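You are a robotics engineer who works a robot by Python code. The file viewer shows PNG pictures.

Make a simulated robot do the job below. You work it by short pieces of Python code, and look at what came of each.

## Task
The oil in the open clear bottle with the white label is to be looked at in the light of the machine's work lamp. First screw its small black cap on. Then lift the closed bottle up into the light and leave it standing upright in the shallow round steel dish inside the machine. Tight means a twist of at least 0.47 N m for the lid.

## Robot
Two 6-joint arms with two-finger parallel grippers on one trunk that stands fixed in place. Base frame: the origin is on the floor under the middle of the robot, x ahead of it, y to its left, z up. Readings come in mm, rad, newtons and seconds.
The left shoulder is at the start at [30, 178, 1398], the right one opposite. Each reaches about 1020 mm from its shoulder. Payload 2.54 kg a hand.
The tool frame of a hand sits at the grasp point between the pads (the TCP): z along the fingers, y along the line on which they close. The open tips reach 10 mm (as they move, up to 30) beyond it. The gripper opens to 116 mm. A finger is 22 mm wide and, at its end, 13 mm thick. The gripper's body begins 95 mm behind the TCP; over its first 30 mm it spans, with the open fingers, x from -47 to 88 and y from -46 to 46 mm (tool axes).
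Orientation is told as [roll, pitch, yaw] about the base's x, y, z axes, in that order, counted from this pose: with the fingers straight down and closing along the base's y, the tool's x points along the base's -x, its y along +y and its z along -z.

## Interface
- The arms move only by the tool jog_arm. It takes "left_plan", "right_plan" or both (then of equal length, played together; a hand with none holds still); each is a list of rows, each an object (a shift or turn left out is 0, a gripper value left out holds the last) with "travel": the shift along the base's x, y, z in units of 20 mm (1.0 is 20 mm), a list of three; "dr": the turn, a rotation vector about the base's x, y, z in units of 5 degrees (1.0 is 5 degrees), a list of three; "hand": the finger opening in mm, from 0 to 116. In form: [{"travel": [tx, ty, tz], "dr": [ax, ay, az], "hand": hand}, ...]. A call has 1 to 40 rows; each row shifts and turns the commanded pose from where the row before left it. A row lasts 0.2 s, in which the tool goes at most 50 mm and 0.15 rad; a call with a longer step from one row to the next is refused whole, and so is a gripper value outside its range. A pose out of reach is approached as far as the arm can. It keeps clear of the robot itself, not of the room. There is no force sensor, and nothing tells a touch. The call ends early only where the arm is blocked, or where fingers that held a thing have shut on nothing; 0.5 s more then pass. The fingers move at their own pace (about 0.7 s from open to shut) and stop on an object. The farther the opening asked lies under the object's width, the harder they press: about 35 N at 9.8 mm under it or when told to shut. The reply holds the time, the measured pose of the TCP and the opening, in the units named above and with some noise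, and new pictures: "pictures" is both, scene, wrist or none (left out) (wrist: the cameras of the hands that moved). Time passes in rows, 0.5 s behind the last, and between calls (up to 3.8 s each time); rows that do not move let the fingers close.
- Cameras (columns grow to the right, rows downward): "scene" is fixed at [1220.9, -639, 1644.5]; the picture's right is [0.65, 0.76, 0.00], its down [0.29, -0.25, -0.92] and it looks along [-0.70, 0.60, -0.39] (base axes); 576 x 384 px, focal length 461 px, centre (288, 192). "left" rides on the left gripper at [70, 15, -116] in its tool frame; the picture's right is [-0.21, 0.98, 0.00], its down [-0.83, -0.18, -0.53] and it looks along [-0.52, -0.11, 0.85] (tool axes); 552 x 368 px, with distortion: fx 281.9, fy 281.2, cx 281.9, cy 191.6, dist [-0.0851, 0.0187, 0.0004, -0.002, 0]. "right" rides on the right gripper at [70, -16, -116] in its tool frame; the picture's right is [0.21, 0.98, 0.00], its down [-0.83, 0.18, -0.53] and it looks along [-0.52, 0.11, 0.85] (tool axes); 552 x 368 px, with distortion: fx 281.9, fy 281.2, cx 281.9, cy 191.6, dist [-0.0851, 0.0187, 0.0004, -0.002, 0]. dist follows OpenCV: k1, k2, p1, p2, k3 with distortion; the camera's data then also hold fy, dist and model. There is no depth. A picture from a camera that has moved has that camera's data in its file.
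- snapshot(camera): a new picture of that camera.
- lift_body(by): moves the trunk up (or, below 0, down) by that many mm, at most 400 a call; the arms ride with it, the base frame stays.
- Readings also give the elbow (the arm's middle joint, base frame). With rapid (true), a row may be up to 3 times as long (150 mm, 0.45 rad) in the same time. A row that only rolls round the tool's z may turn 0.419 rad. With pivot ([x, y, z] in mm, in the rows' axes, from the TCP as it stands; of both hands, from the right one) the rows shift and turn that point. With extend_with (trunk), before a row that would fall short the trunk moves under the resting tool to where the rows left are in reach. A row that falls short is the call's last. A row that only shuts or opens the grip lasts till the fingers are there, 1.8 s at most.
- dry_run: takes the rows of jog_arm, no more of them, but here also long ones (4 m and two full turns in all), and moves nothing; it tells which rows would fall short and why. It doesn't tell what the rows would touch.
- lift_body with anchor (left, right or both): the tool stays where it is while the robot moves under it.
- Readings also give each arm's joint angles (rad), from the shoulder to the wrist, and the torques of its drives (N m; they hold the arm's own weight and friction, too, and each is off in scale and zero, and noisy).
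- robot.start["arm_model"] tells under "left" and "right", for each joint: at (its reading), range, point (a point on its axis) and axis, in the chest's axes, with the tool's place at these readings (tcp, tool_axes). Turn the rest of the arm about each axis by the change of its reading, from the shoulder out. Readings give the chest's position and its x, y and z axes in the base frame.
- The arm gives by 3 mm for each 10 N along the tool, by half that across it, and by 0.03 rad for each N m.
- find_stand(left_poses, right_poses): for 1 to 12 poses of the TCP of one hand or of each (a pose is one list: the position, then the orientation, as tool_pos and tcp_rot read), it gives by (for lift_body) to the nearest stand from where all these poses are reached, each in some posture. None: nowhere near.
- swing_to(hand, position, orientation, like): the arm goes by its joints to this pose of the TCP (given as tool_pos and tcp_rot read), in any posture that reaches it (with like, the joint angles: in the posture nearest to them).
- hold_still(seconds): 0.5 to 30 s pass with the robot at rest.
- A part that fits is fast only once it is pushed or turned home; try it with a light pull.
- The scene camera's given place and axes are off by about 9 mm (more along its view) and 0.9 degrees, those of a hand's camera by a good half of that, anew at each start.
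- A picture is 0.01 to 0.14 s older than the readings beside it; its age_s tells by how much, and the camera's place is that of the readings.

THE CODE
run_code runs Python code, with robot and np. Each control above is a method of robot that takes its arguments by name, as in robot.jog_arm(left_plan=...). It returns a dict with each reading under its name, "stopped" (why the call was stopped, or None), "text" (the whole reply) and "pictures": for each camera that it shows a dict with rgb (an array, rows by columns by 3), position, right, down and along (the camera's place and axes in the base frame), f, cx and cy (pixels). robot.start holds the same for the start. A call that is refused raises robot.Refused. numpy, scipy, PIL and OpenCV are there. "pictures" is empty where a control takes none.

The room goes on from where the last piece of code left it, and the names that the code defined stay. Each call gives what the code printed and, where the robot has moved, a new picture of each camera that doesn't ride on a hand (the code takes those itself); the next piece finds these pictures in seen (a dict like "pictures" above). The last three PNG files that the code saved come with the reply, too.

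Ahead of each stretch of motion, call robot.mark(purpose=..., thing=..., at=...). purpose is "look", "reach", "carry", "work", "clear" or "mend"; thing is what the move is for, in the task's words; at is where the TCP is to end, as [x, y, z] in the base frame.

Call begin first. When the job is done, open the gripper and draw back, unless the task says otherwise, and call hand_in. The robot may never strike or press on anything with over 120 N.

Request:
begin()

```text
The code runs in /workdir/runs/start0.
time_s: 0.0
left_tool_pos: [564.8, 9.2, 1516.3]
left_tcp_rot: [0.0, 0.0, 0.001]
left_gripper_width: 116.0
left_joint angles: [-0.305, 0.386, 0.0, 1.452, 0.0, 1.569, 0.305]
left_joint torques: [0.46, -23.06, 1.64, -12.31, -0.14, -0.14, 0.35]
left_elbow: [157.3, 136.6, 1725.7]
right_tool_pos: [331.2, -275.2, 1483.3]
right_tcp_rot: [-0.001, 0.002, -0.002]
right_gripper_width: 116.1
right_joint angles: [0.316, -0.326, 0.0, 1.578, 0.0, 1.569, -0.316]
right_joint torques: [0.39, -8.51, -0.13, -18.8, -0.06, 0.12, 0.03]
right_elbow: [-78.4, -143.6, 1734.6]
trunk travel left (down, up): [-446.0, 94.0]
chest position: [3.7, 0.1, 1396.5]
chest axes: [[1.0, -0.0002, -0.0021], [0.0002, 1.0, 0.0006], [0.0021, -0.0006, 1.0]]
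at 0 s; pictures: scene
```

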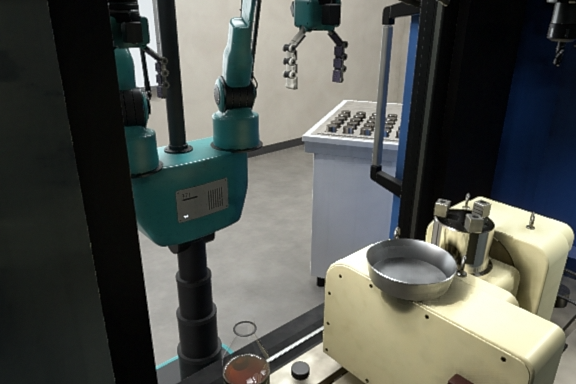

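```python
from PIL import Image
import cv2, json
print(robot.start.keys())
print(robot.start['arm_model'])
P={}
for c in ['scene','left','right']:
    r=robot.snapshot(camera=c)
    p=r['pictures'][c]; P[c]=p
    print(c,{k:v for k,v in p.items() if k!='rgb'})
    Image.fromarray(p['rgb']).resize((p['rgb'].shape[1]*2,p['rgb'].shape[0]*2),Image.BICUBIC).save(f'{c}0.png')
print(r['text'])
```

```text
dict_keys(['stopped', 'text', 'time_s', 'left_tool_pos', 'left_tcp_rot', 'left_gripper_width', 'left_joint angles', 'left_joint torques', 'left_elbow', 'right_tool_pos', 'right_tcp_rot', 'right_gripper_width', 'right_joint angles', 'right_joint torques', 'right_elbow', 'trunk travel left (down, up)', 'chest position', 'chest axes', 'pictures', 'arm_model'])
{'left': {'at': [-0.30561, 0.38554, 0.0, 1.45246, -0.00052, 1.5694, 0.30561], 'range': [[-2.25147, 2.25147], [-0.90757, 1.46608], [0.0, 0.0], [0.48869, 2.9147], [-2.86234, 2.86234], [-2.00713, 2.00713], [-3.00197, 3.00197]], 'point': [[27.4, 178.9, -162.5], [27.0, 179.0, 1.3], [64.9, 167.0, 99.6], [153.2, 139.1, 329.2], [462.2, 41.6, 368.4], [557.5, 11.5, 368.7], [557.8, 11.5, 303.7]], 'axis': [[-0.0021, 0.0006, 1.0], [0.0, 0.0, 0.0], [0.0, 0.0, 0.0], [0.0, 0.0, 0.0], [-0.9536, 0.301, -0.0022], [0.3009, 0.9536, 0.0006], [-0.0036, 0.0005, 1.0]], 'slides': [False, False, False, False, False, False, False], 'tcp': [558.4, 11.4, 123.7], 'tool_axes': [[-1.0, 0.0001, -0.0036], [0.0001, 1.0, -0.0005], [0.0036, -0.0005, -1.0]]}, 'right': {'at': [0.31538, -0.32603, 0.0, 1.57795, 0.00035, 1.56957, -0.31503], 'range': [[-2.25147, 2.25147], [-0.90757, 1.46608], [0.0, 0.0], [0.48869, 2.9147], [-2.86234, 2.86234], [-2.00713, 2.00713], [-3.00197, 3.00197]], 'point': [[27.4, -177.4, -162.3], [27.0, -177.3, 1.5], [-5.5, -166.7, 101.9], [-81.4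, -142.0, 336.2], [229.0, -243.2, 334.6], [324.0, -274.2, 334.8], [324.2, -274.3, 269.8]], 'axis': [[0.0021, -0.0006, -1.0], [0.0, 0.0, 0.0], [0.0, 0.0, 0.0], [0.0, 0.0, 0.0], [0.9507, -0.3102, 0.0022], [0.3101, 0.9507, 0.0004], [0.0033, -0.0007, -1.0]], 'slides': [False, False, False, False, False, False, False], 'tcp': [324.8, -274.4, 89.8], 'tool_axes': [[-1.0, 0.0003, -0.0033], [0.0002, 1.0, -0.0007], [0.0033, -0.0007, -1.0]]}}
scene {'position': array([1220.9, -639. , 1644.5]), 'right': array([0.6544, 0.7562, 0.    ]), 'down': array([ 0.2944, -0.2547, -0.9211]), 'along': array([-0.6965,  0.6028, -0.3893]), 'f': 461.0, 'cx': 288.0, 'cy': 192.0, 'age_s': 0.09}
left {'position': array([ 494.7,   26.5, 1630.5]), 'right': array([2.153e-01, 9.765e-01, 9.000e-04]), 'down': array([ 0.826 , -0.1826,  0.5331]), 'along': array([ 0.5208, -0.1141, -0.8461]), 'f': 281.9, 'cx': 281.9, 'cy': 191.6, 'fy': 281.2, 'dist': array([-0.0851,  0.0187,  0.0004, -0.002 ,  0.    ]), 'model': 'radial', 'age_s': 0.088}
right {'position': array([ 260.8, -290.2, 1599. ]), 'right': array([-2.156e-01,  9.765e-01, -5.000e-04]), 'down': array([0.8256, 0.1825, 0.5338]), 'along': array([ 0.5213,  0.1146, -0.8456]), 'f': 281.9, 'cx': 281.9, 'cy': 191.6, 'fy': 281.2, 'dist': array([-0.0851,  0.0187,  0.0004, -0.002 ,  0.    ]), 'model': 'radial', 'age_s': 0.075}
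taken
at 0 s; pictures: scene0.png, left0.png, right0.png
```

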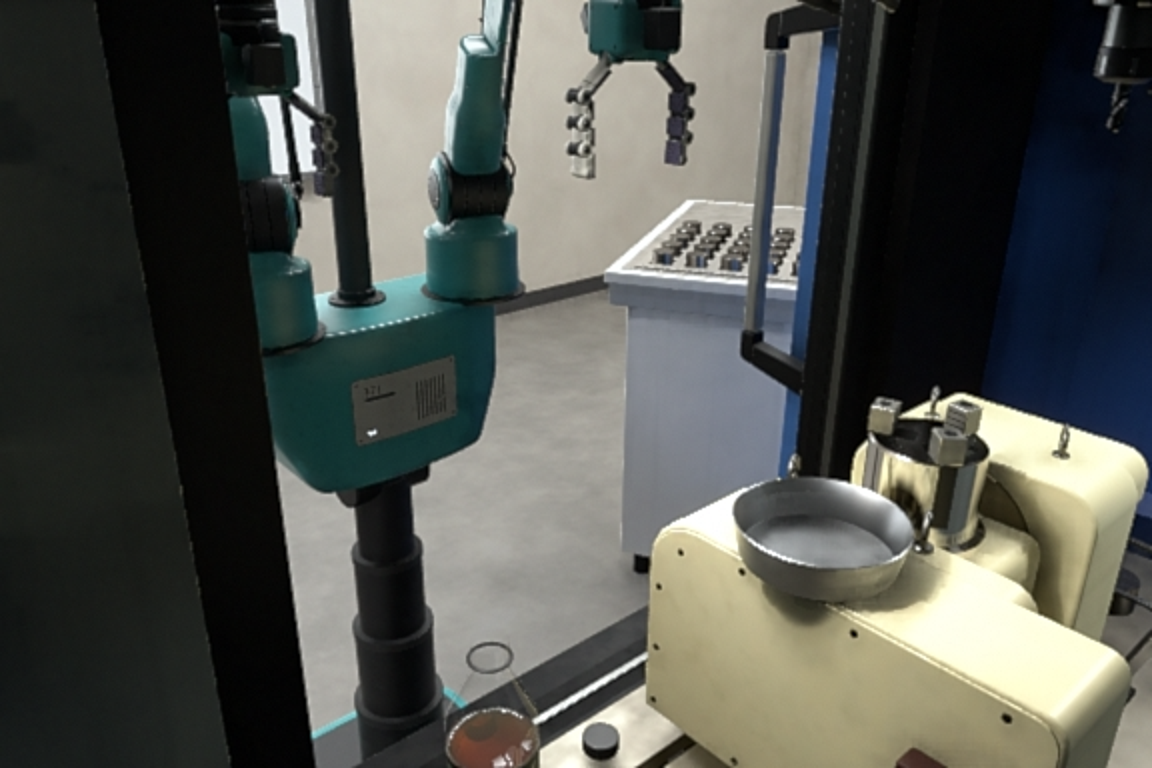

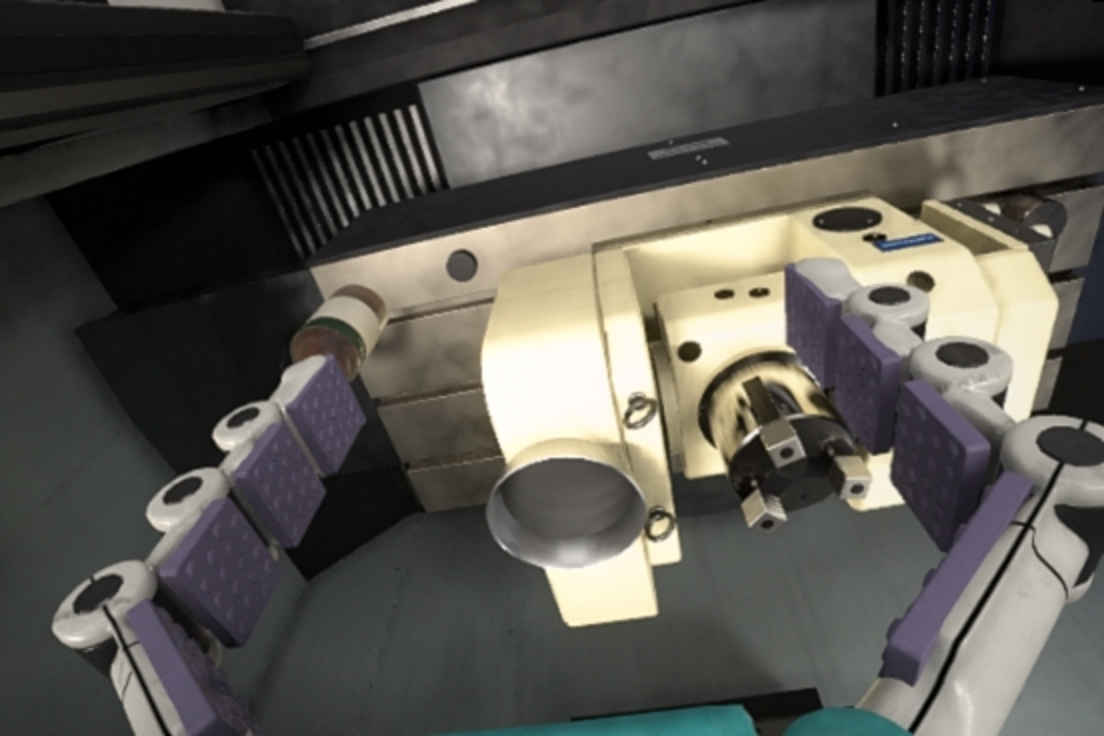

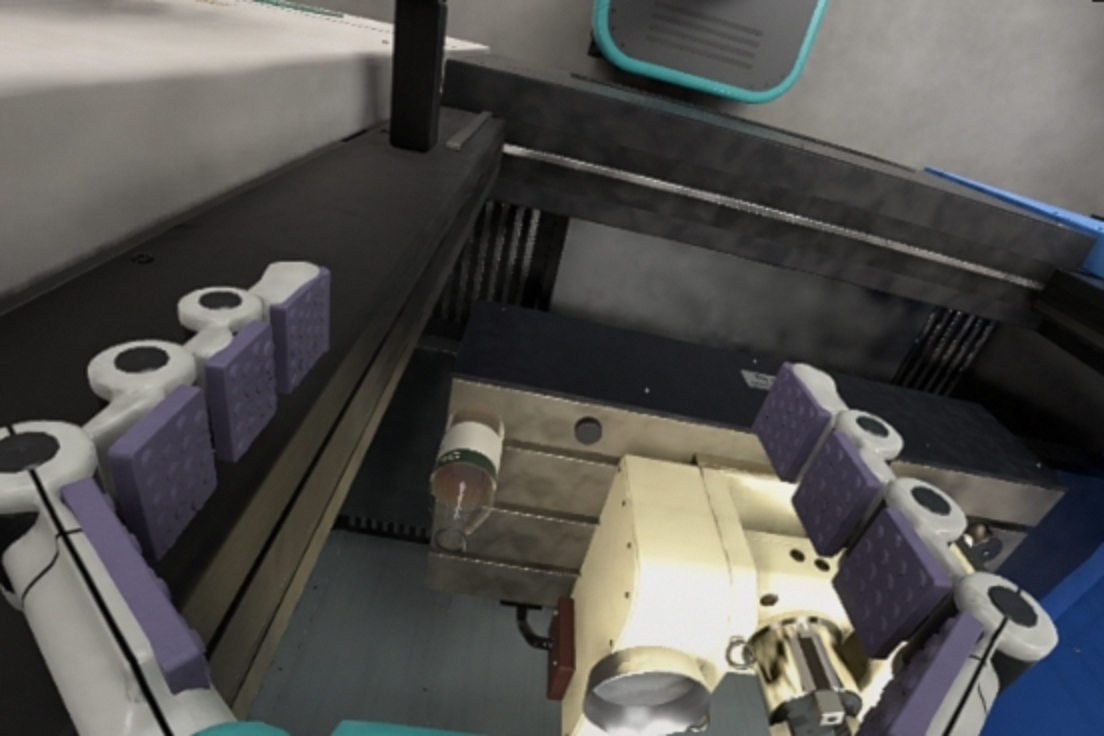

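```python
def crop(p,box,s,name):
    im=Image.fromarray(p['rgb']).crop(box); im=im.resize((im.width*s,im.height*s),Image.BICUBIC); 
    a=np.array(im).astype(float); 
    im=Image.fromarray((255*(a/255)**0.7).astype(np.uint8))
    from PIL import ImageDraw
    d=ImageDraw.Draw(im)
    st=10 if s>=5 else 20
    for x in range((box[0]//st+1)*st,box[2],st):
        X=(x-box[0]+.5)*s; d.line([(X,0),(X,6)],fill='yellow'); d.text((X-8,7),str(x),fill='yellow')
    for y in range((box[1]//st+1)*st,box[3],st):
        Y=(y-box[1]+.5)*s; d.line([(0,Y),(6,Y)],fill='yellow'); d.text((8,Y-5),str(y),fill='yellow')
    im.save(name)
def KD(p):
    K=np.array([[p['f'],0,p['cx']],[0,p.get('fy',p['f']),p['cy']],[0,0,1.]])
    return K,np.array(p.get('dist',np.zeros(5)),float)
def ray(p,uv):
    K,D=KD(p)
    x,y=cv2.undistortPointsIter(np.array([[uv]],float),K,D,None,None,(3,50,1e-9))[0,0]
    d=x*np.array(p['right'])+y*np.array(p['down'])+np.array(p['along'])
    return np.array(p['position'],float),d/np.linalg.norm(d)
def proj(p,X):
    K,D=KD(p); R=np.array([p['right'],p['down'],p['along']])
    Xc=(np.atleast_2d(X)-p['position'])@R.T
    return cv2.projectPoints(Xc.astype(float),np.zeros(3),np.zeros(3),K,D)[0][:,0]
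def tri(*obs):
    A=np.zeros((3,3));b=np.zeros(3);rs=[]
    for p,uv in obs:
        o,d=ray(p,uv);M=np.eye(3)-np.outer(d,d);A+=M;b+=M@o;rs.append((o,M))
    X=np.linalg.solve(A,b)
    return X.round(1),[round(float(np.linalg.norm(M@(X-o))),1) for o,M in rs]
def onz(p,uv,z):
    o,d=ray(p,uv);return (o+d*(z-o[2])/d[2]).round(1)
crop(P['scene'],(200,290,340,384),8,'a.png')
crop(P['left'],(130,110,270,210),8,'b.png')
crop(P['right'],(190,180,330,290),8,'c.png')
```

```text
at 0 s; pictures: a.png, b.png, c.png
```

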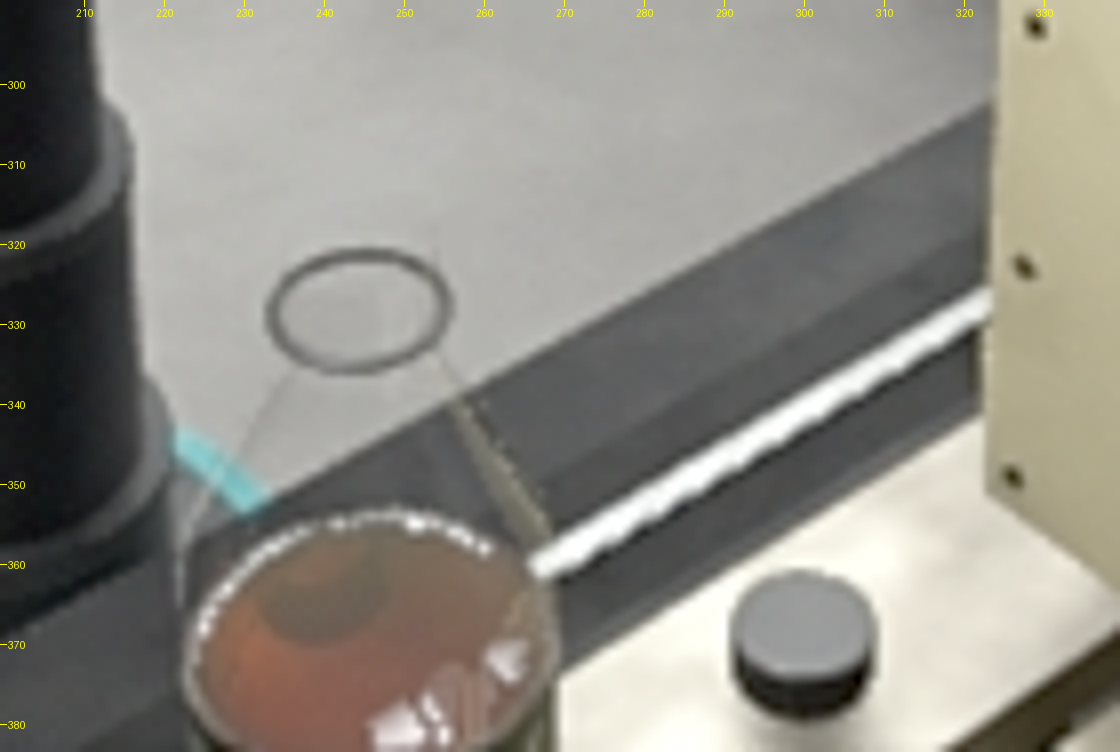

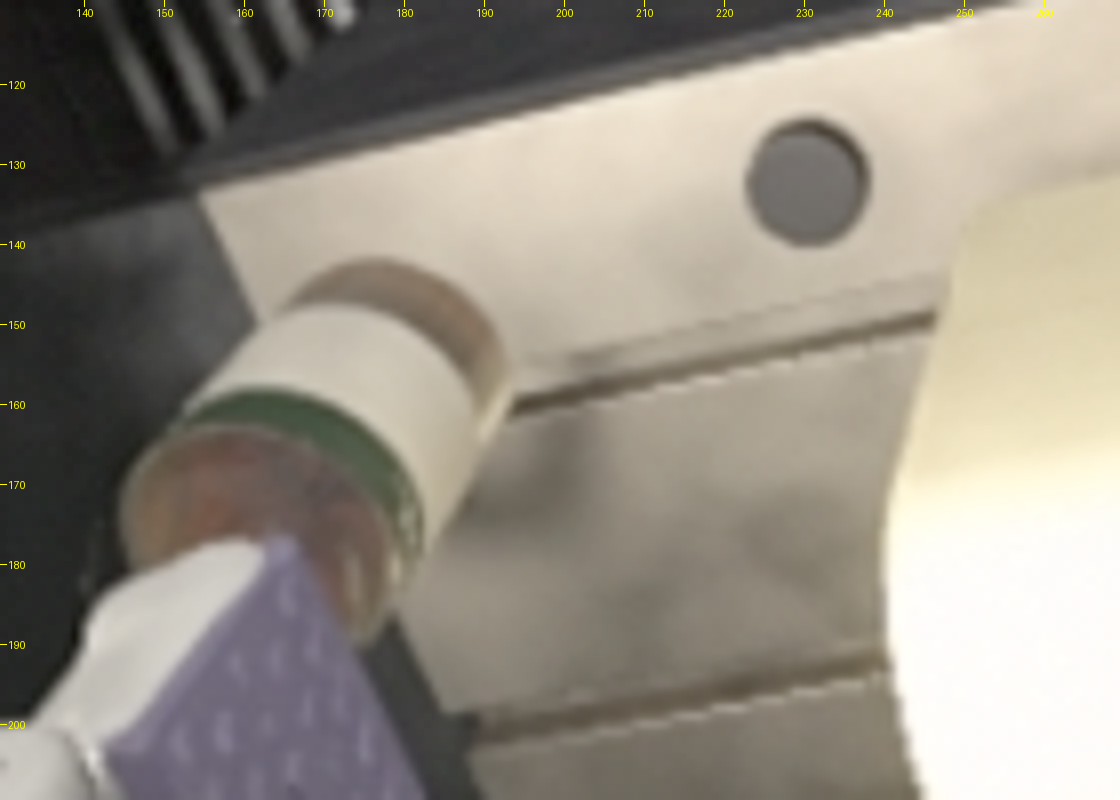

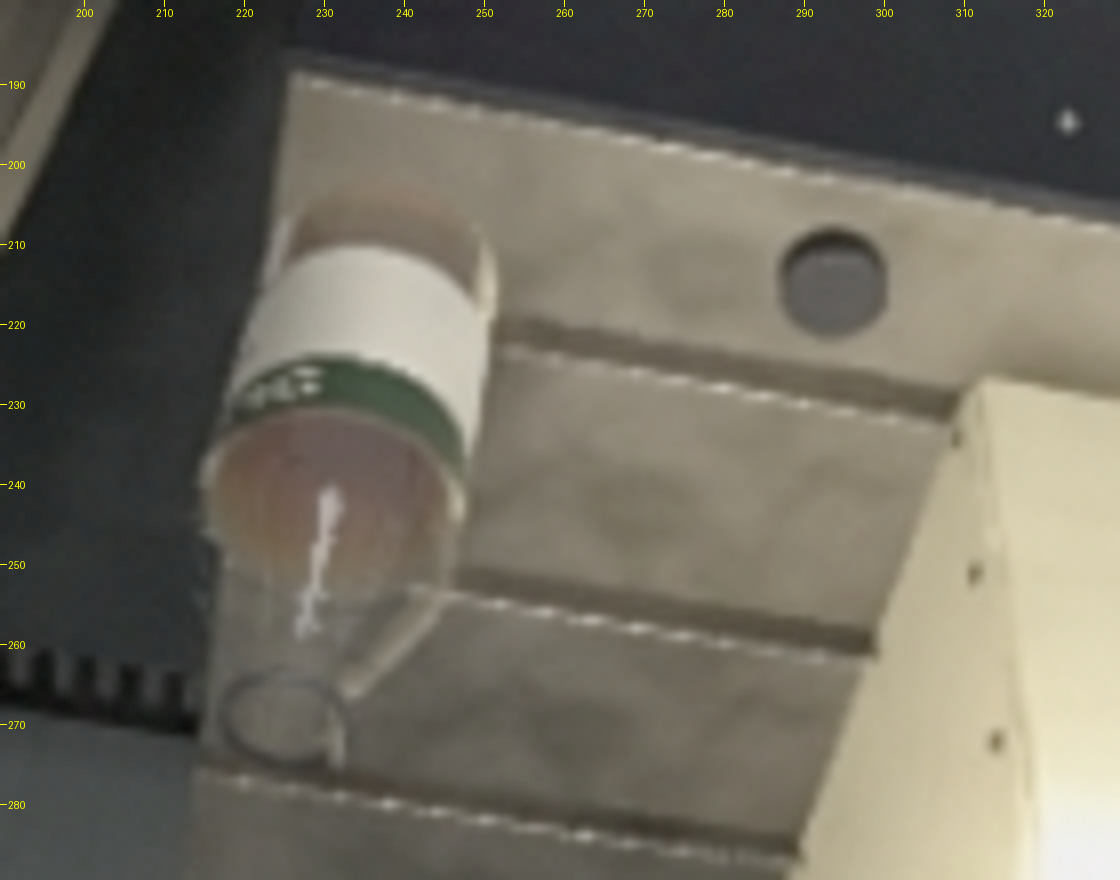

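```python
S,L,R=P['scene'],P['left'],P['right']
print('cap top',tri((S,(299.8,367.5)),(L,(229.8,133.2)),(R,(293.5,215.8))), tri((L,(229.8,133.2)),(R,(293.5,215.8))))
print('ring',tri((S,(244.3,328.3)),(R,(224.8,269))))
print('label top',tri((S,(245.7,371)),(L,(161.5,178)),(R,(230.7,243))))
print('table corner',tri((L,(154,133.5)),(R,(226,188.5))))
print('housing corner',tri((L,(250,136.5)),(R,(312,226.5)),(S,(322.5,351))))
crop(P['scene'],(340,180,520,320),6,'a.png')
crop(P['left'],(220,180,380,320),6,'b.png')
crop(P['right'],(260,280,420,368),6,'c.png')
```

```text
cap top (array([ 708.8, -156.8,  974.1]), [6.4, 7.0, 6.5]) (array([ 710.7, -153.9,  974.4]), [5.9, 5.9])
ring (array([ 743.6, -312.7, 1174.2]), [2.0, 2.0])
label top (array([ 741.3, -309.8, 1085.3]), [4.0, 6.6, 6.6])
table corner (array([ 672.8, -347.8,  958.1]), [5.9, 5.9])
housing corner (array([ 719.9, -105. ,  994.1]), [5.1, 6.1, 7.4])
at 0 s; pictures: a.png, b.png, c.png
```

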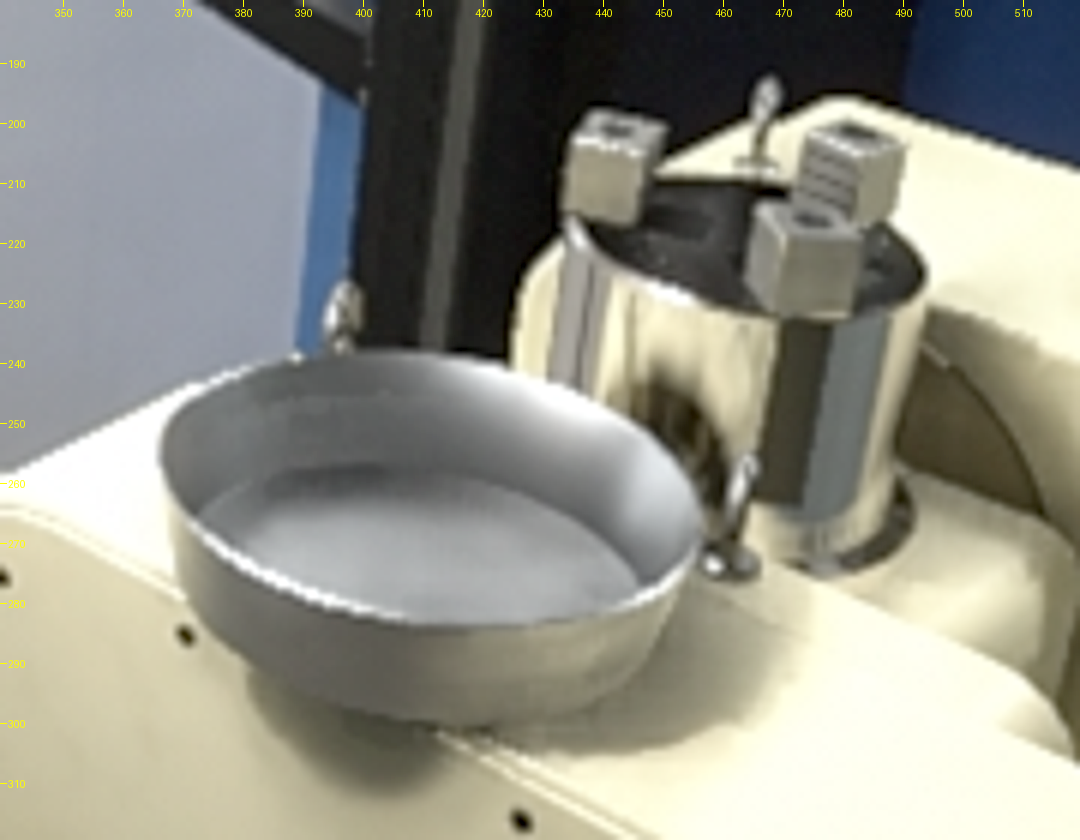

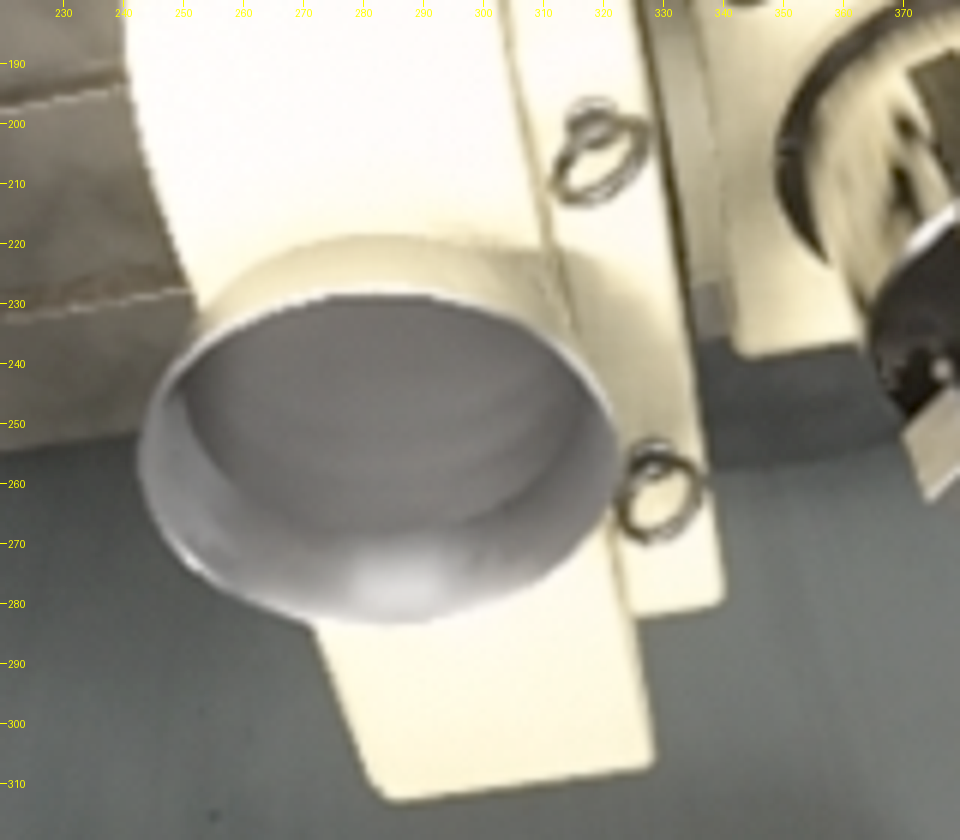

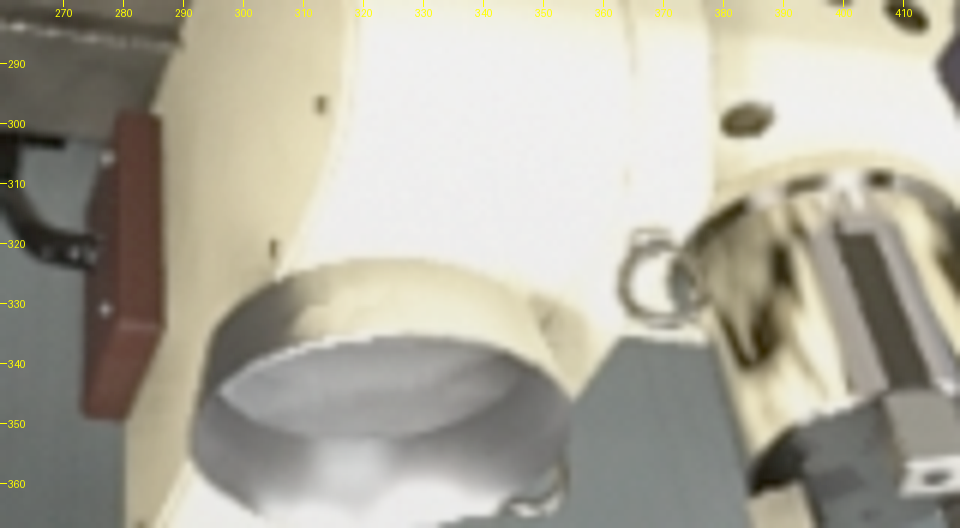

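```python
print('dish rim',tri((S,(411,260)),(L,(282.5,255.5)),(R,(323,354))))
print('eye1',tri((S,(396.5,232)),(L,(319.3,205.5)),(R,(369,326.5))))
print('eye2',tri((S,(463,261.5)),(L,(329,262))))
print('jawA',tri((S,(442,201)),(L,(393,226)),(R,(415.5,358.5))))
# door edges: vertical planes
for nm,p,uvs in [('R door R',R,[(252,62),(225,120),(185,230),(120,360)]),('R door S',S,[(107,0),(130,170),(157,383)]),('R door S2',S,[(50,0),(115,383)]),('L door S',S,[(420,15),(400,235),(448,0),(428,220),(415,15),(392,220)]),('L handle',S,[(387,30),(378,160)])]:
    for uv in uvs:
        o,d=ray(p,uv); print(nm,uv,'dir',np.degrees(np.arctan2(d[1],d[0])).round(1),[ (o+d*(x-o[0])/d[0]).round(0).tolist() for x in (400,450,500,550)])
def big(p,name,g=0.55):
    a=(255*(p['rgb']/255.)**g).astype(np.uint8)
    Image.fromarray(a).resize((a.shape[1]*2,a.shape[0]*2),Image.BICUBIC).save(name)
big(S,'a.png');big(L,'b.png');big(R,'c.png')
```

```text
dish rim (array([ 866.1,  -59.3, 1258.7]), [9.7, 8.0, 12.4])
eye1 (array([ 776.2,   23.2, 1242.1]), [7.1, 6.6, 6.8])
eye2 (array([ 910.6,   25.4, 1237.8]), [5.7, 5.7])
jawA (array([ 802.2,  130.1, 1289.9]), [13.2, 7.4, 8.6])
R door R (252, 62) dir -25.9 [[400.0, -358.0, 625.0], [450.0, -382.0, 275.0], [500.0, -407.0, -75.0], [550.0, -431.0, -425.0]]
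R door R (225, 120) dir -20.3 [[400.0, -342.0, 1212.0], [450.0, -360.0, 1073.0], [500.0, -379.0, 933.0], [550.0, -397.0, 794.0]]
R door R (185, 230) dir -15.7 [[400.0, -329.0, 1448.0], [450.0, -343.0, 1393.0], [500.0, -357.0, 1339.0], [550.0, -371.0, 1285.0]]
R door R (120, 360) dir -17.1 [[400.0, -333.0, 1539.0], [450.0, -348.0, 1517.0], [500.0, -364.0, 1495.0], [550.0, -379.0, 1474.0]]
R door S (107, 0) dir 159.1 [[400.0, -325.0, 1640.0], [450.0, -344.0, 1640.0], [500.0, -363.0, 1641.0], [550.0, -382.0, 1641.0]]
R door S (130, 170) dir 159.2 [[400.0, -327.0, 1341.0], [450.0, -346.0, 1360.0], [500.0, -365.0, 1378.0], [550.0, -384.0, 1397.0]]
R door S (157, 383) dir 159.6 [[400.0, -334.0, 812.0], [450.0, -353.0, 863.0], [500.0, -371.0, 914.0], [550.0, -390.0, 964.0]]
R door S2 (50, 0) dir 164.6 [[400.0, -413.0, 1640.0], [450.0, -427.0, 1641.0], [500.0, -441.0, 1641.0], [550.0, -454.0, 1641.0]]
R door S2 (115, 383) dir 165.4 [[400.0, -425.0, 873.0], [450.0, -438.0, 920.0], [500.0, -451.0, 967.0], [550.0, -464.0, 1014.0]]
L door S (420, 15) dir 124.2 [[400.0, 571.0, 1597.0], [450.0, 497.0, 1600.0], [500.0, 424.0, 1603.0], [550.0, 350.0, 1606.0]]
L door S (400, 235) dir 123.8 [[400.0, 589.0, 880.0], [450.0, 514.0, 926.0], [500.0, 439.0, 973.0], [550.0, 364.0, 1019.0]]
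L door S (448, 0) dir 121.4 [[400.0, 708.0, 1637.0], [450.0, 626.0, 1637.0], [500.0, 544.0, 1638.0], [550.0, 462.0, 1638.0]]
L door S (428, 220) dir 120.4 [[400.0, 759.0, 883.0], [450.0, 673.0, 929.0], [500.0, 588.0, 976.0], [550.0, 503.0, 1022.0]]
L door S (415, 15) dir 124.7 [[400.0, 547.0, 1598.0], [450.0, 475.0, 1601.0], [500.0, 402.0, 1604.0], [550.0, 330.0, 1606.0]]
L door S (392, 220) dir 125.0 [[400.0, 533.0, 956.0], [450.0, 461.0, 998.0], [500.0, 390.0, 1040.0], [550.0, 319.0, 1082.0]]
L handle (387, 30) dir 127.7 [[400.0, 425.0, 1563.0], [450.0, 360.0, 1568.0], [500.0, 295.0, 1573.0], [550.0, 231.0, 1578.0]]
L handle (378, 160) dir 127.5 [[400.0, 431.0, 1191.0], [450.0, 366.0, 1219.0], [500.0, 301.0, 1246.0], [550.0, 236.0, 1274.0]]
at 0 s; pictures: a.png, b.png, c.png
```

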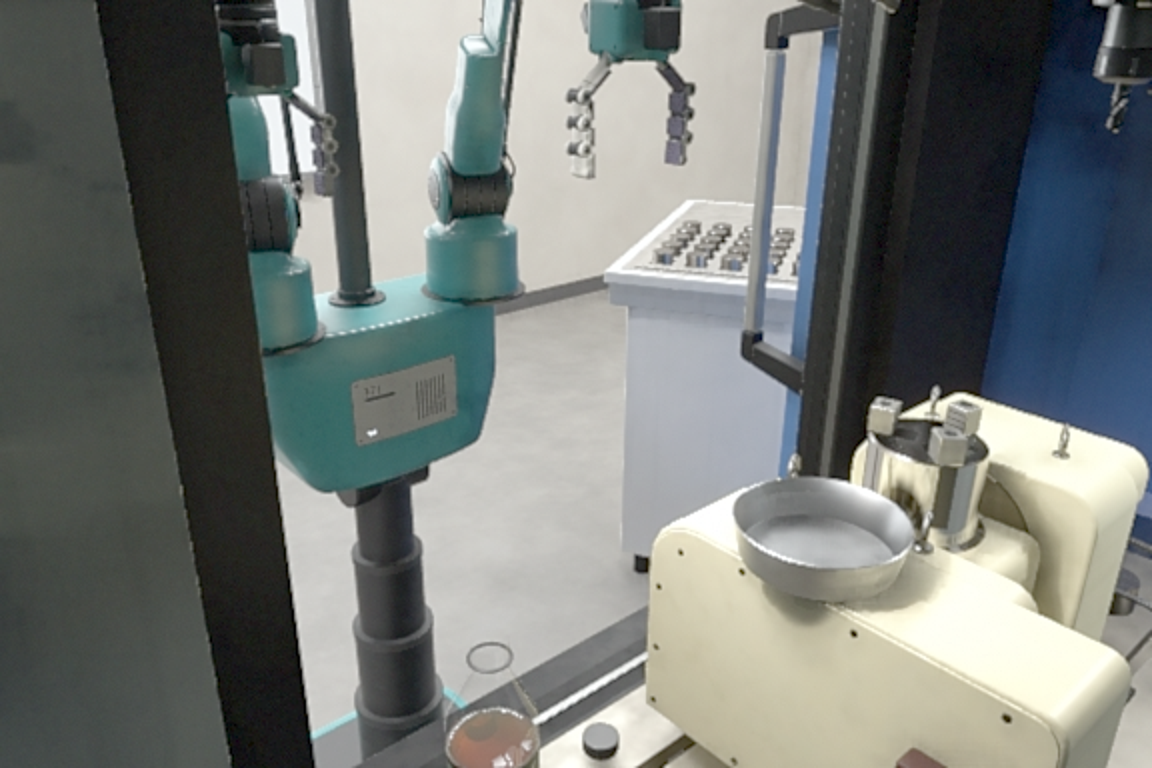

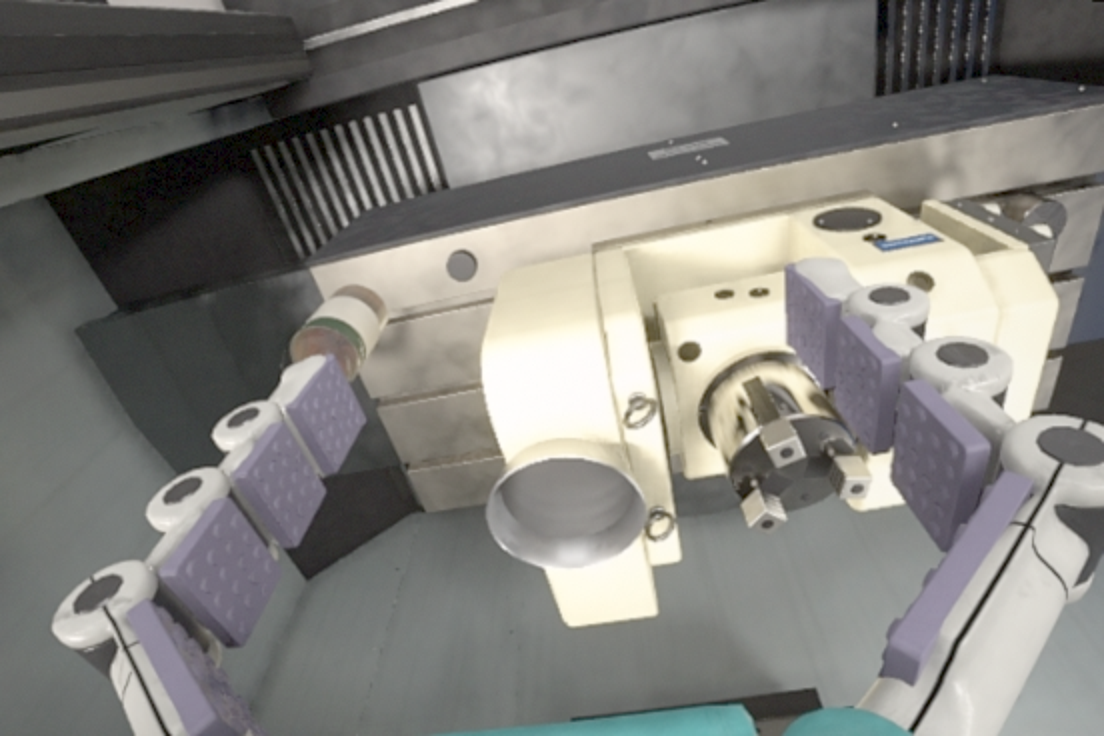

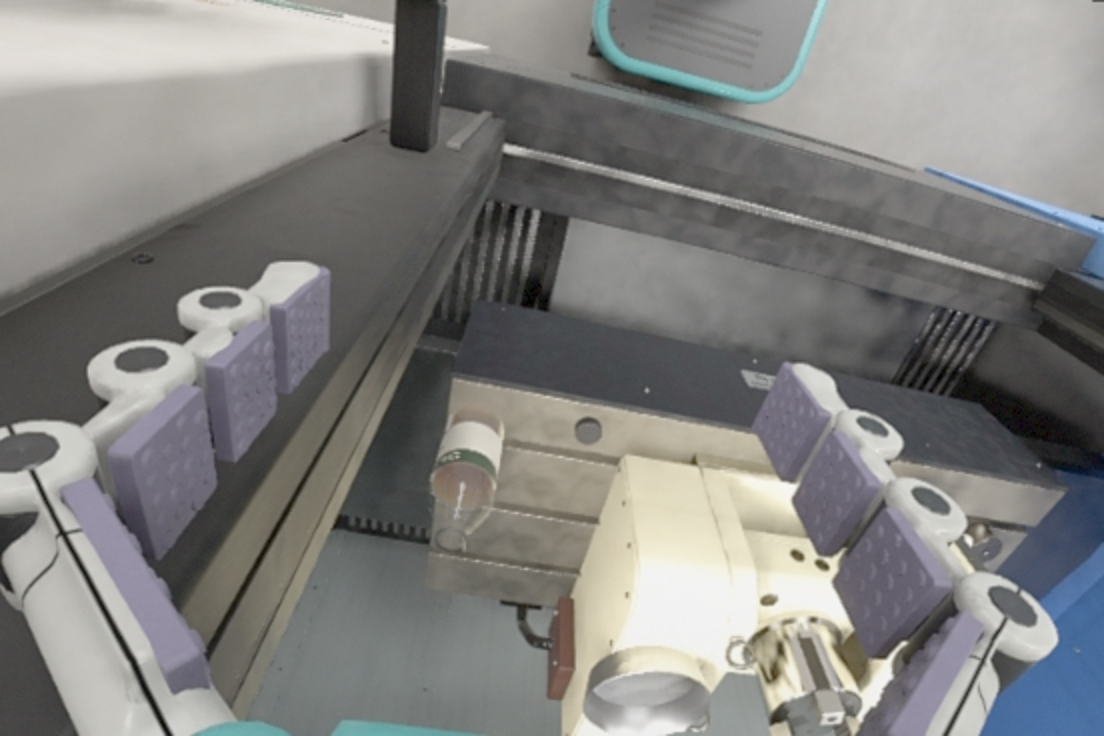

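```python
def snap(c,n=4):
    ps=[robot.snapshot(camera=c)['pictures'][c] for _ in range(n)]
    p=dict(ps[0]); p['rgb']=np.mean([q['rgb'] for q in ps],0).round().astype(np.uint8)
    for k in ['position','right','down','along']: p[k]=np.mean([q[k] for q in ps],0)
    p['sd']=np.std([q['position'] for q in ps],0)
    return p
S,L,R=snap('scene'),snap('left'),snap('right')
print(L['sd'],R['sd'],L['position'],R['position'],L['along'],R['along'])
crop(S,(260,0,370,100),9,'a.png')
crop(S,(90,0,200,110),9,'b.png')
crop(L,(0,0,200,140),5,'c.png')
```

```text
[0. 0. 0.] [0. 0. 0.] [ 494.7   26.5 1630.5] [ 260.8 -290.2 1599. ] [ 0.5208 -0.1141 -0.8461] [ 0.5213  0.1146 -0.8456]
at 0 s; pictures: a.png, b.png, c.png
```

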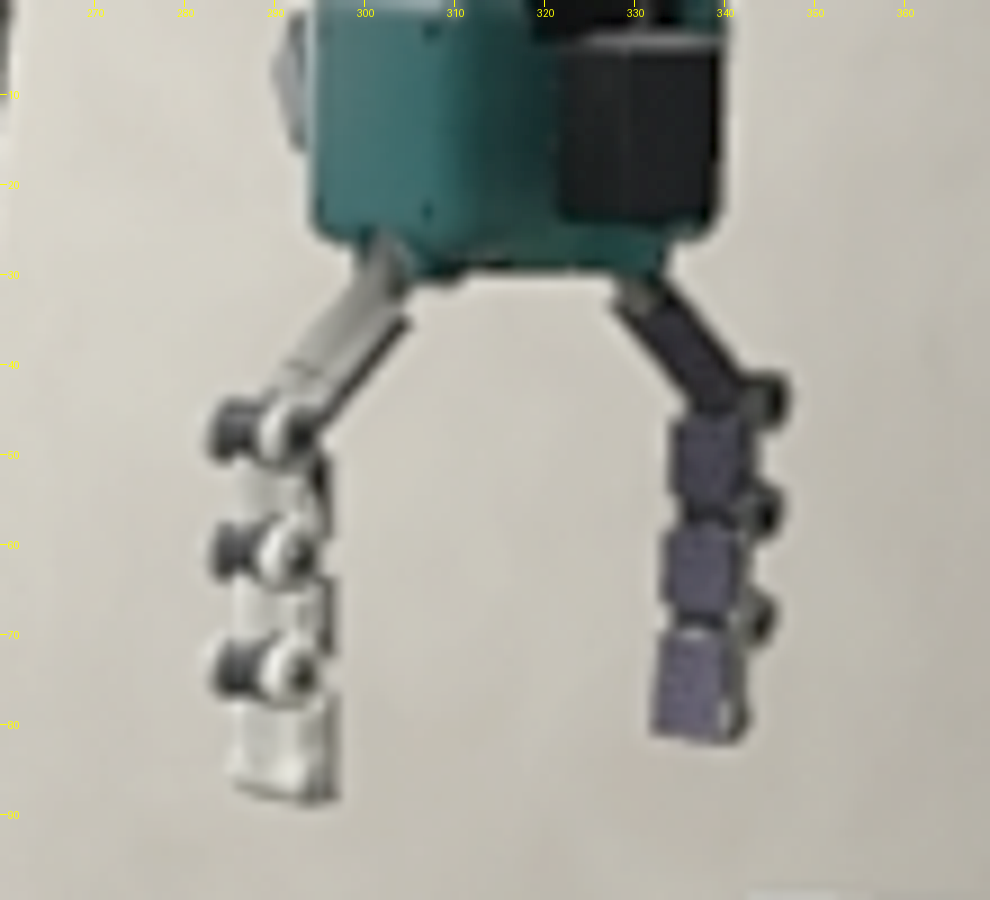

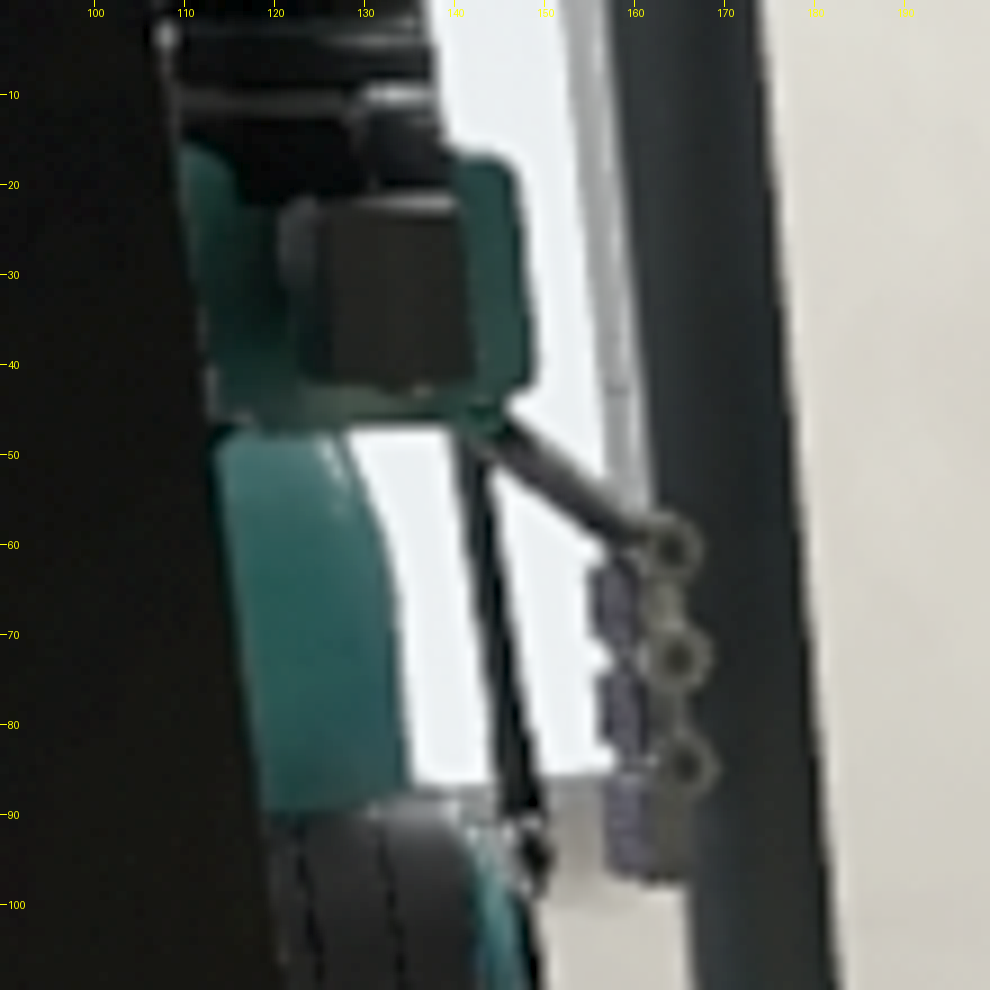

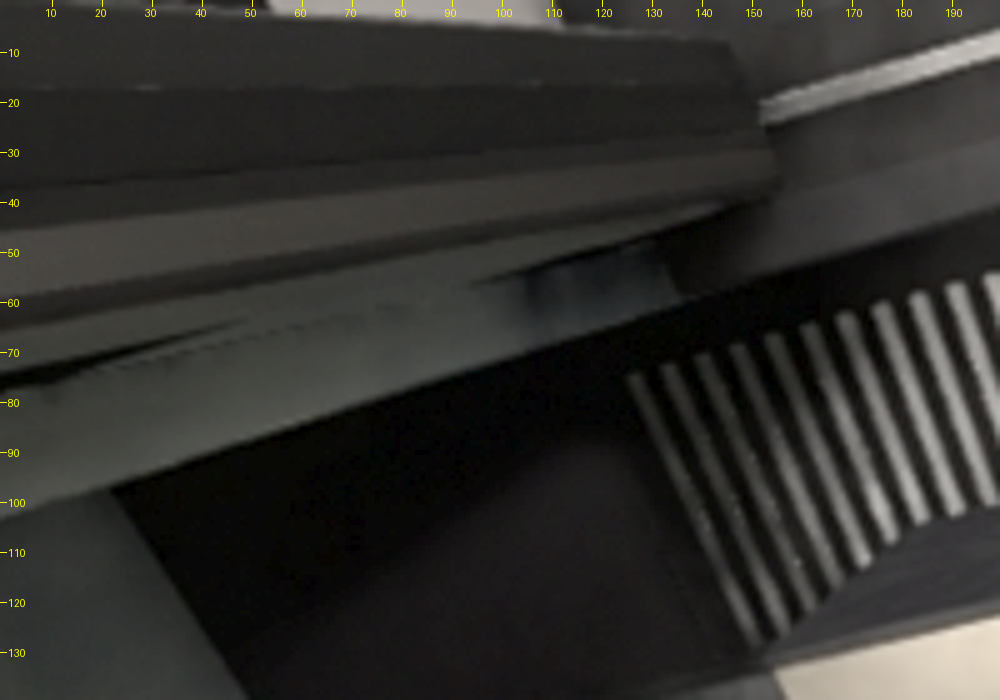

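```python
from scipy.spatial.transform import Rotation as Rot
from scipy.optimize import least_squares
np.set_printoptions(suppress=True,precision=3,linewidth=150)
R0=np.diag([-1.,1,-1])
def toolR(rpy): return Rot.from_euler('xyz',rpy).as_matrix()@R0
def rpy_of(Rm): return Rot.from_matrix(Rm@R0.T).as_euler('xyz')
st=robot.start
for nm,pt in [('L tip +y',[564.8,9.2+58,1506.3]),('L tip -y',[564.8+11,9.2-58,1506.3]),('R tip +y',[331.2+11,-275.2+58,1473.3])]:
    print(nm,proj(S,np.array(pt)))
for uv in [(50,1),(146,8),(50,17),(50,34),(50,42),(50,52),(50,57),(30,70),(50,86),(120,64)]:
    o,d=ray(L,uv); print(uv,np.degrees(np.arctan2(d[1],d[0])).round(1),[(o+d*(y-o[1])/d[1]).round(0).tolist() for y in (-340,-380)])
for p,n in ((S,'scene'),(L,'left'),(R,'right')): p['cam']=n
def corr(p,c):
    # c: 3 shift, 3 rot(deg) in camera axes
    q=dict(p); M=np.array([p['right'],p['down'],p['along']]).T
    U,_,V=np.linalg.svd(M); M=U@V
    q['position']=p['position']+M@c[:3]
    M2=M@Rot.from_rotvec(np.radians(c[3:6])).as_matrix()
    q['right'],q['down'],q['along']=M2.T
    return q
OBS={'cap':[(S,(299.8,367.5)),(L,(229.8,133.2)),(R,(293.5,215.8))],
'ring':[(S,(244.3,328.3)),(R,(224.8,269))],
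'corner':[(L,(154,133.5)),(R,(226,188.5))],
's1':[(S,(326,349)),(R,(309,234))],'s2':[(S,(327.5,322.8)),(R,(311.3,251))],'s3':[(S,(329,293)),(R,(314,272))],
's4':[(S,(340,275.7)),(R,(313,297))],'s5':[(S,(370.3,285.3)),(R,(305,320.5))],
'eye1':[(S,(396.5,232)),(L,(319.3,205.8)),(R,(369,326.7))],'eye2':[(S,(463,261.5)),(L,(329,262))],
'jawA':[(S,(442,201)),(L,(393,226)),(R,(415.5,358.5))]}
FIX=[(S,(337,81.5),[564.8,67.2,1506.3]),(S,(297,88.5),[575.8,-48.8,1506.3]),(S,(160.5,97.5),[342.2,-217.2,1473.3])]
CI={'scene':0,'left':1,'right':2}
def BA(OBS,FIX,extra=None):
    names=list(OBS); x0=np.concatenate([np.zeros(18)]+[tri(*OBS[n])[0] for n in names])
    sig=np.array([5,5,8,.52,.52,.52]+[3,3,3,.3,.3,.3]*2)
    def f(x):
        r=list(x[:18]/sig); C=x[:18].reshape(3,6)
        for i,n in enumerate(names):
            for p,uv in OBS[n]:
                r+=list((proj(corr(p,C[CI[p['cam']]]),x[18+3*i:21+3*i])[0]-uv)/0.6)
        for p,uv,X in FIX: r+=list((proj(corr(p,C[CI[p['cam']]]),np.array(X))[0]-uv)/1.2)
        if extra: r+=extra(C,{n:x[18+3*i:21+3*i] for i,n in enumerate(names)})
        return np.array(r)
    s=least_squares(f,x0); cov=np.linalg.inv(s.jac.T@s.jac); sd=np.sqrt(np.diag(cov))
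    C=s.x[:18].reshape(3,6); print('cost',s.cost,len(s.fun)); print(C)
    X={}
    for i,n in enumerate(names):
        X[n]=s.x[18+3*i:21+3*i]; print(n,X[n].round(1),sd[18+3*i:21+3*i].round(1),[ (proj(corr(p,C[CI[p['cam']]]),X[n])[0]-uv).round(1).tolist() for p,uv in OBS[n]])
    return C,X
C,X=BA(OBS,FIX)
```

```text
L tip +y [[339.529  71.034]]
L tip -y [[300.965  77.703]]
R tip +y [[161.471  89.006]]
(50, 1) -108.1 [[375.0, -340.0, 1095.0], [362.0, -380.0, 1036.0]]
(146, 8) -108.0 [[376.0, -340.0, 709.0], [363.0, -380.0, 609.0]]
(50, 17) -104.7 [[399.0, -340.0, 1115.0], [388.0, -380.0, 1059.0]]
(50, 34) -100.9 [[424.0, -340.0, 1136.0], [416.0, -380.0, 1082.0]]
(50, 42) -99.2 [[435.0, -340.0, 1145.0], [429.0, -380.0, 1092.0]]
(50, 52) -97.0 [[450.0, -340.0, 1157.0], [445.0, -380.0, 1105.0]]
(50, 57) -95.9 [[457.0, -340.0, 1163.0], [452.0, -380.0, 1112.0]]
(30, 70) -94.1 [[468.0, -340.0, 1214.0], [465.0, -380.0, 1169.0]]
(50, 86) -89.8 [[496.0, -340.0, 1196.0], [496.0, -380.0, 1148.0]]
(120, 64) -89.9 [[495.0, -340.0, 972.0], [495.0, -380.0, 900.0]]
cost 14.043927133024058 74
[[ 0.433 -3.533 -7.832  0.825  0.328 -0.181]
 [-1.274  1.939 -1.372 -0.2   -0.167 -0.167]
 [ 2.828 -0.327  0.88   0.091  0.297 -0.084]]
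cap [ 705.  -152.5  986.2] [3.  2.9 3.9] [[0.1, 0.1], [-0.3, -0.2], [0.2, 0.2]]
ring [ 736.2 -303.9 1179. ] [3.  2.5 2.8] [[-0.2, 0.1], [0.3, 0.2]]
corner [ 669.1 -344.   968.3] [3.9 3.3 6.3] [[0.0, -0.0], [-0.0, 0.0]]
s1 [ 729.3 -105.6 1021.6] [3.1 3.  3.8] [[-0.0, 0.0], [0.0, 0.0]]
s2 [ 729.9 -105.1 1085. ] [2.9 2.8 3.3] [[0.1, -0.1], [-0.1, -0.1]]
s3 [ 730.2 -104.9 1153.1] [2.8 2.6 2.9] [[0.1, -0.1], [-0.1, -0.1]]
s4 [ 755.2 -105.  1203. ] [2.8 2.5 2.6] [[0.2, -0.2], [-0.3, -0.3]]
s5 [ 823.6 -105.5 1217.4] [2.9 2.6 2.7] [[0.2, -0.3], [-0.3, -0.3]]
eye1 [ 772.9   26.4 1251.2] [2.6 2.6 2.5] [[-0.7, 1.0], [-0.1, 0.4], [1.0, 0.6]]
eye2 [ 910.4   26.8 1250.2] [3.1 3.  2.7] [[-0.4, 0.3], [0.4, 0.4]]
jawA [ 800.1  132.9 1298. ] [2.7 2.8 2.6] [[0.6, -0.7], [-0.2, -0.4], [-0.4, -0.2]]
at 0 s; pictures: none, as the robot has not moved
```

```python
from scipy.interpolate import CubicSpline, PchipInterpolator
from scipy.spatial.transform import RotationSpline, Slerp
cur=dict(robot.start)
def upd(r,show=True):
    global cur
    cur.update({k:v for k,v in r.items() if k!='pictures'})
    if show: print(r['text'])
    return r
def pose(h): return np.array(cur[h+'_tool_pos'],float),toolR(cur[h+'_tcp_rot'])
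def Rz(a): return Rot.from_euler('z',a,degrees=True).as_matrix()
def Ry(a): return Rot.from_euler('y',a,degrees=True).as_matrix()
def ori(yaw,lean): return Rz(yaw)@Ry(-lean)@R0   # lean: fingers point forward along yaw
def path(p0,R_0,wps,n=None,v=36,w=0.12):
    ps=np.array([p0]+[w_[0] for w_ in wps],float); Rs=Rot.from_matrix([R_0]+[w_[1] for w_ in wps])
    seg=[max(np.linalg.norm(ps[i+1]-ps[i])/v,(Rs[i+1]*Rs[i].inv()).magnitude()/w,1e-3) for i in range(len(wps))]
    t=np.concatenate([[0],np.cumsum(seg)])
    if n is None: n=int(np.ceil(t[-1]))+2
    sp=np.minimum(1,np.minimum(np.arange(n)+1,n-np.arange(n))/3.); s=np.concatenate([[0],np.cumsum(sp)]); s=np.clip(s/s[-1]*t[-1],0,t[-1])
    return PchipInterpolator(t,ps)(s),Slerp(t,Rs)(s)
def rows_of(Pp,Rr,hand=None):
    rows=[]
    for i in range(len(Pp)-1):
        row={'travel':((Pp[i+1]-Pp[i])/20).tolist(),'dr':(np.degrees((Rr[i+1]*Rr[i].inv()).as_rotvec())/5).tolist()}
        if hand and i in hand: row['hand']=hand[i]
        rows.append(row)
    return rows
Sc,Lc,Rc=corr(S,C[0]),corr(L,C[1]),corr(R,C[2])
for uv in [(196,72),(217,75)]:
    o,d=ray(Rc,uv); print('handle foot',o+d*(375-o[0])/d[0])
o,d=ray(Sc,(557,65)); print('spindle',[(o+d*(y-o[1])/d[1]).round() for y in (-60,50,150,250)])
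def pl(p,Rm): return list(map(float,p))+rpy_of(Rm).tolist()
print(robot.find_stand(left_poses=[pl([728,-298,1072],ori(-34,65)),pl([650,-245,1115],ori(-34,65)),pl([856,-54,1335],ori(-10,65)),pl([856,-54,1400],ori(-10,65))],
   right_poses=[pl([704,-155,1003],ori(60,5))]+[pl([736,-304,1215],ori(a,5)) for a in (150,80,-10,-100,-170)]+[pl([736,-304,1260],ori(150,5))])['text'])
p0,R_=pose('right')
Pp,Rr=path(p0,R_,[([372,-222,1460],ori(4,0)),([560,-190,1340],ori(25,2))])
rows=rows_of(Pp,Rr,{0:60}); print(Pp.round())
print(robot.dry_run(right_plan=rows)['text'])
```

```text
handle foot [ 375.   -420.27 1055.16]
handle foot [ 375.    -384.122 1042.677]
spindle [array([1021.,  -60., 1589.]), array([ 983.,   50., 1578.]), array([ 947.,  150., 1567.]), array([ 912.,  250., 1557.])]
by: None
[[ 331. -275. 1483.]
 [ 337. -265. 1480.]
 [ 349. -245. 1473.]
 [ 369. -224. 1462.]
 [ 391. -215. 1449.]
 [ 415. -208. 1434.]
 [ 440. -201. 1418.]
 [ 467. -196. 1401.]
 [ 496. -193. 1382.]
 [ 527. -191. 1362.]
 [ 549. -190. 1347.]
 [ 560. -190. 1340.]]
every row is in reach
at 0 s; pictures: scene
```

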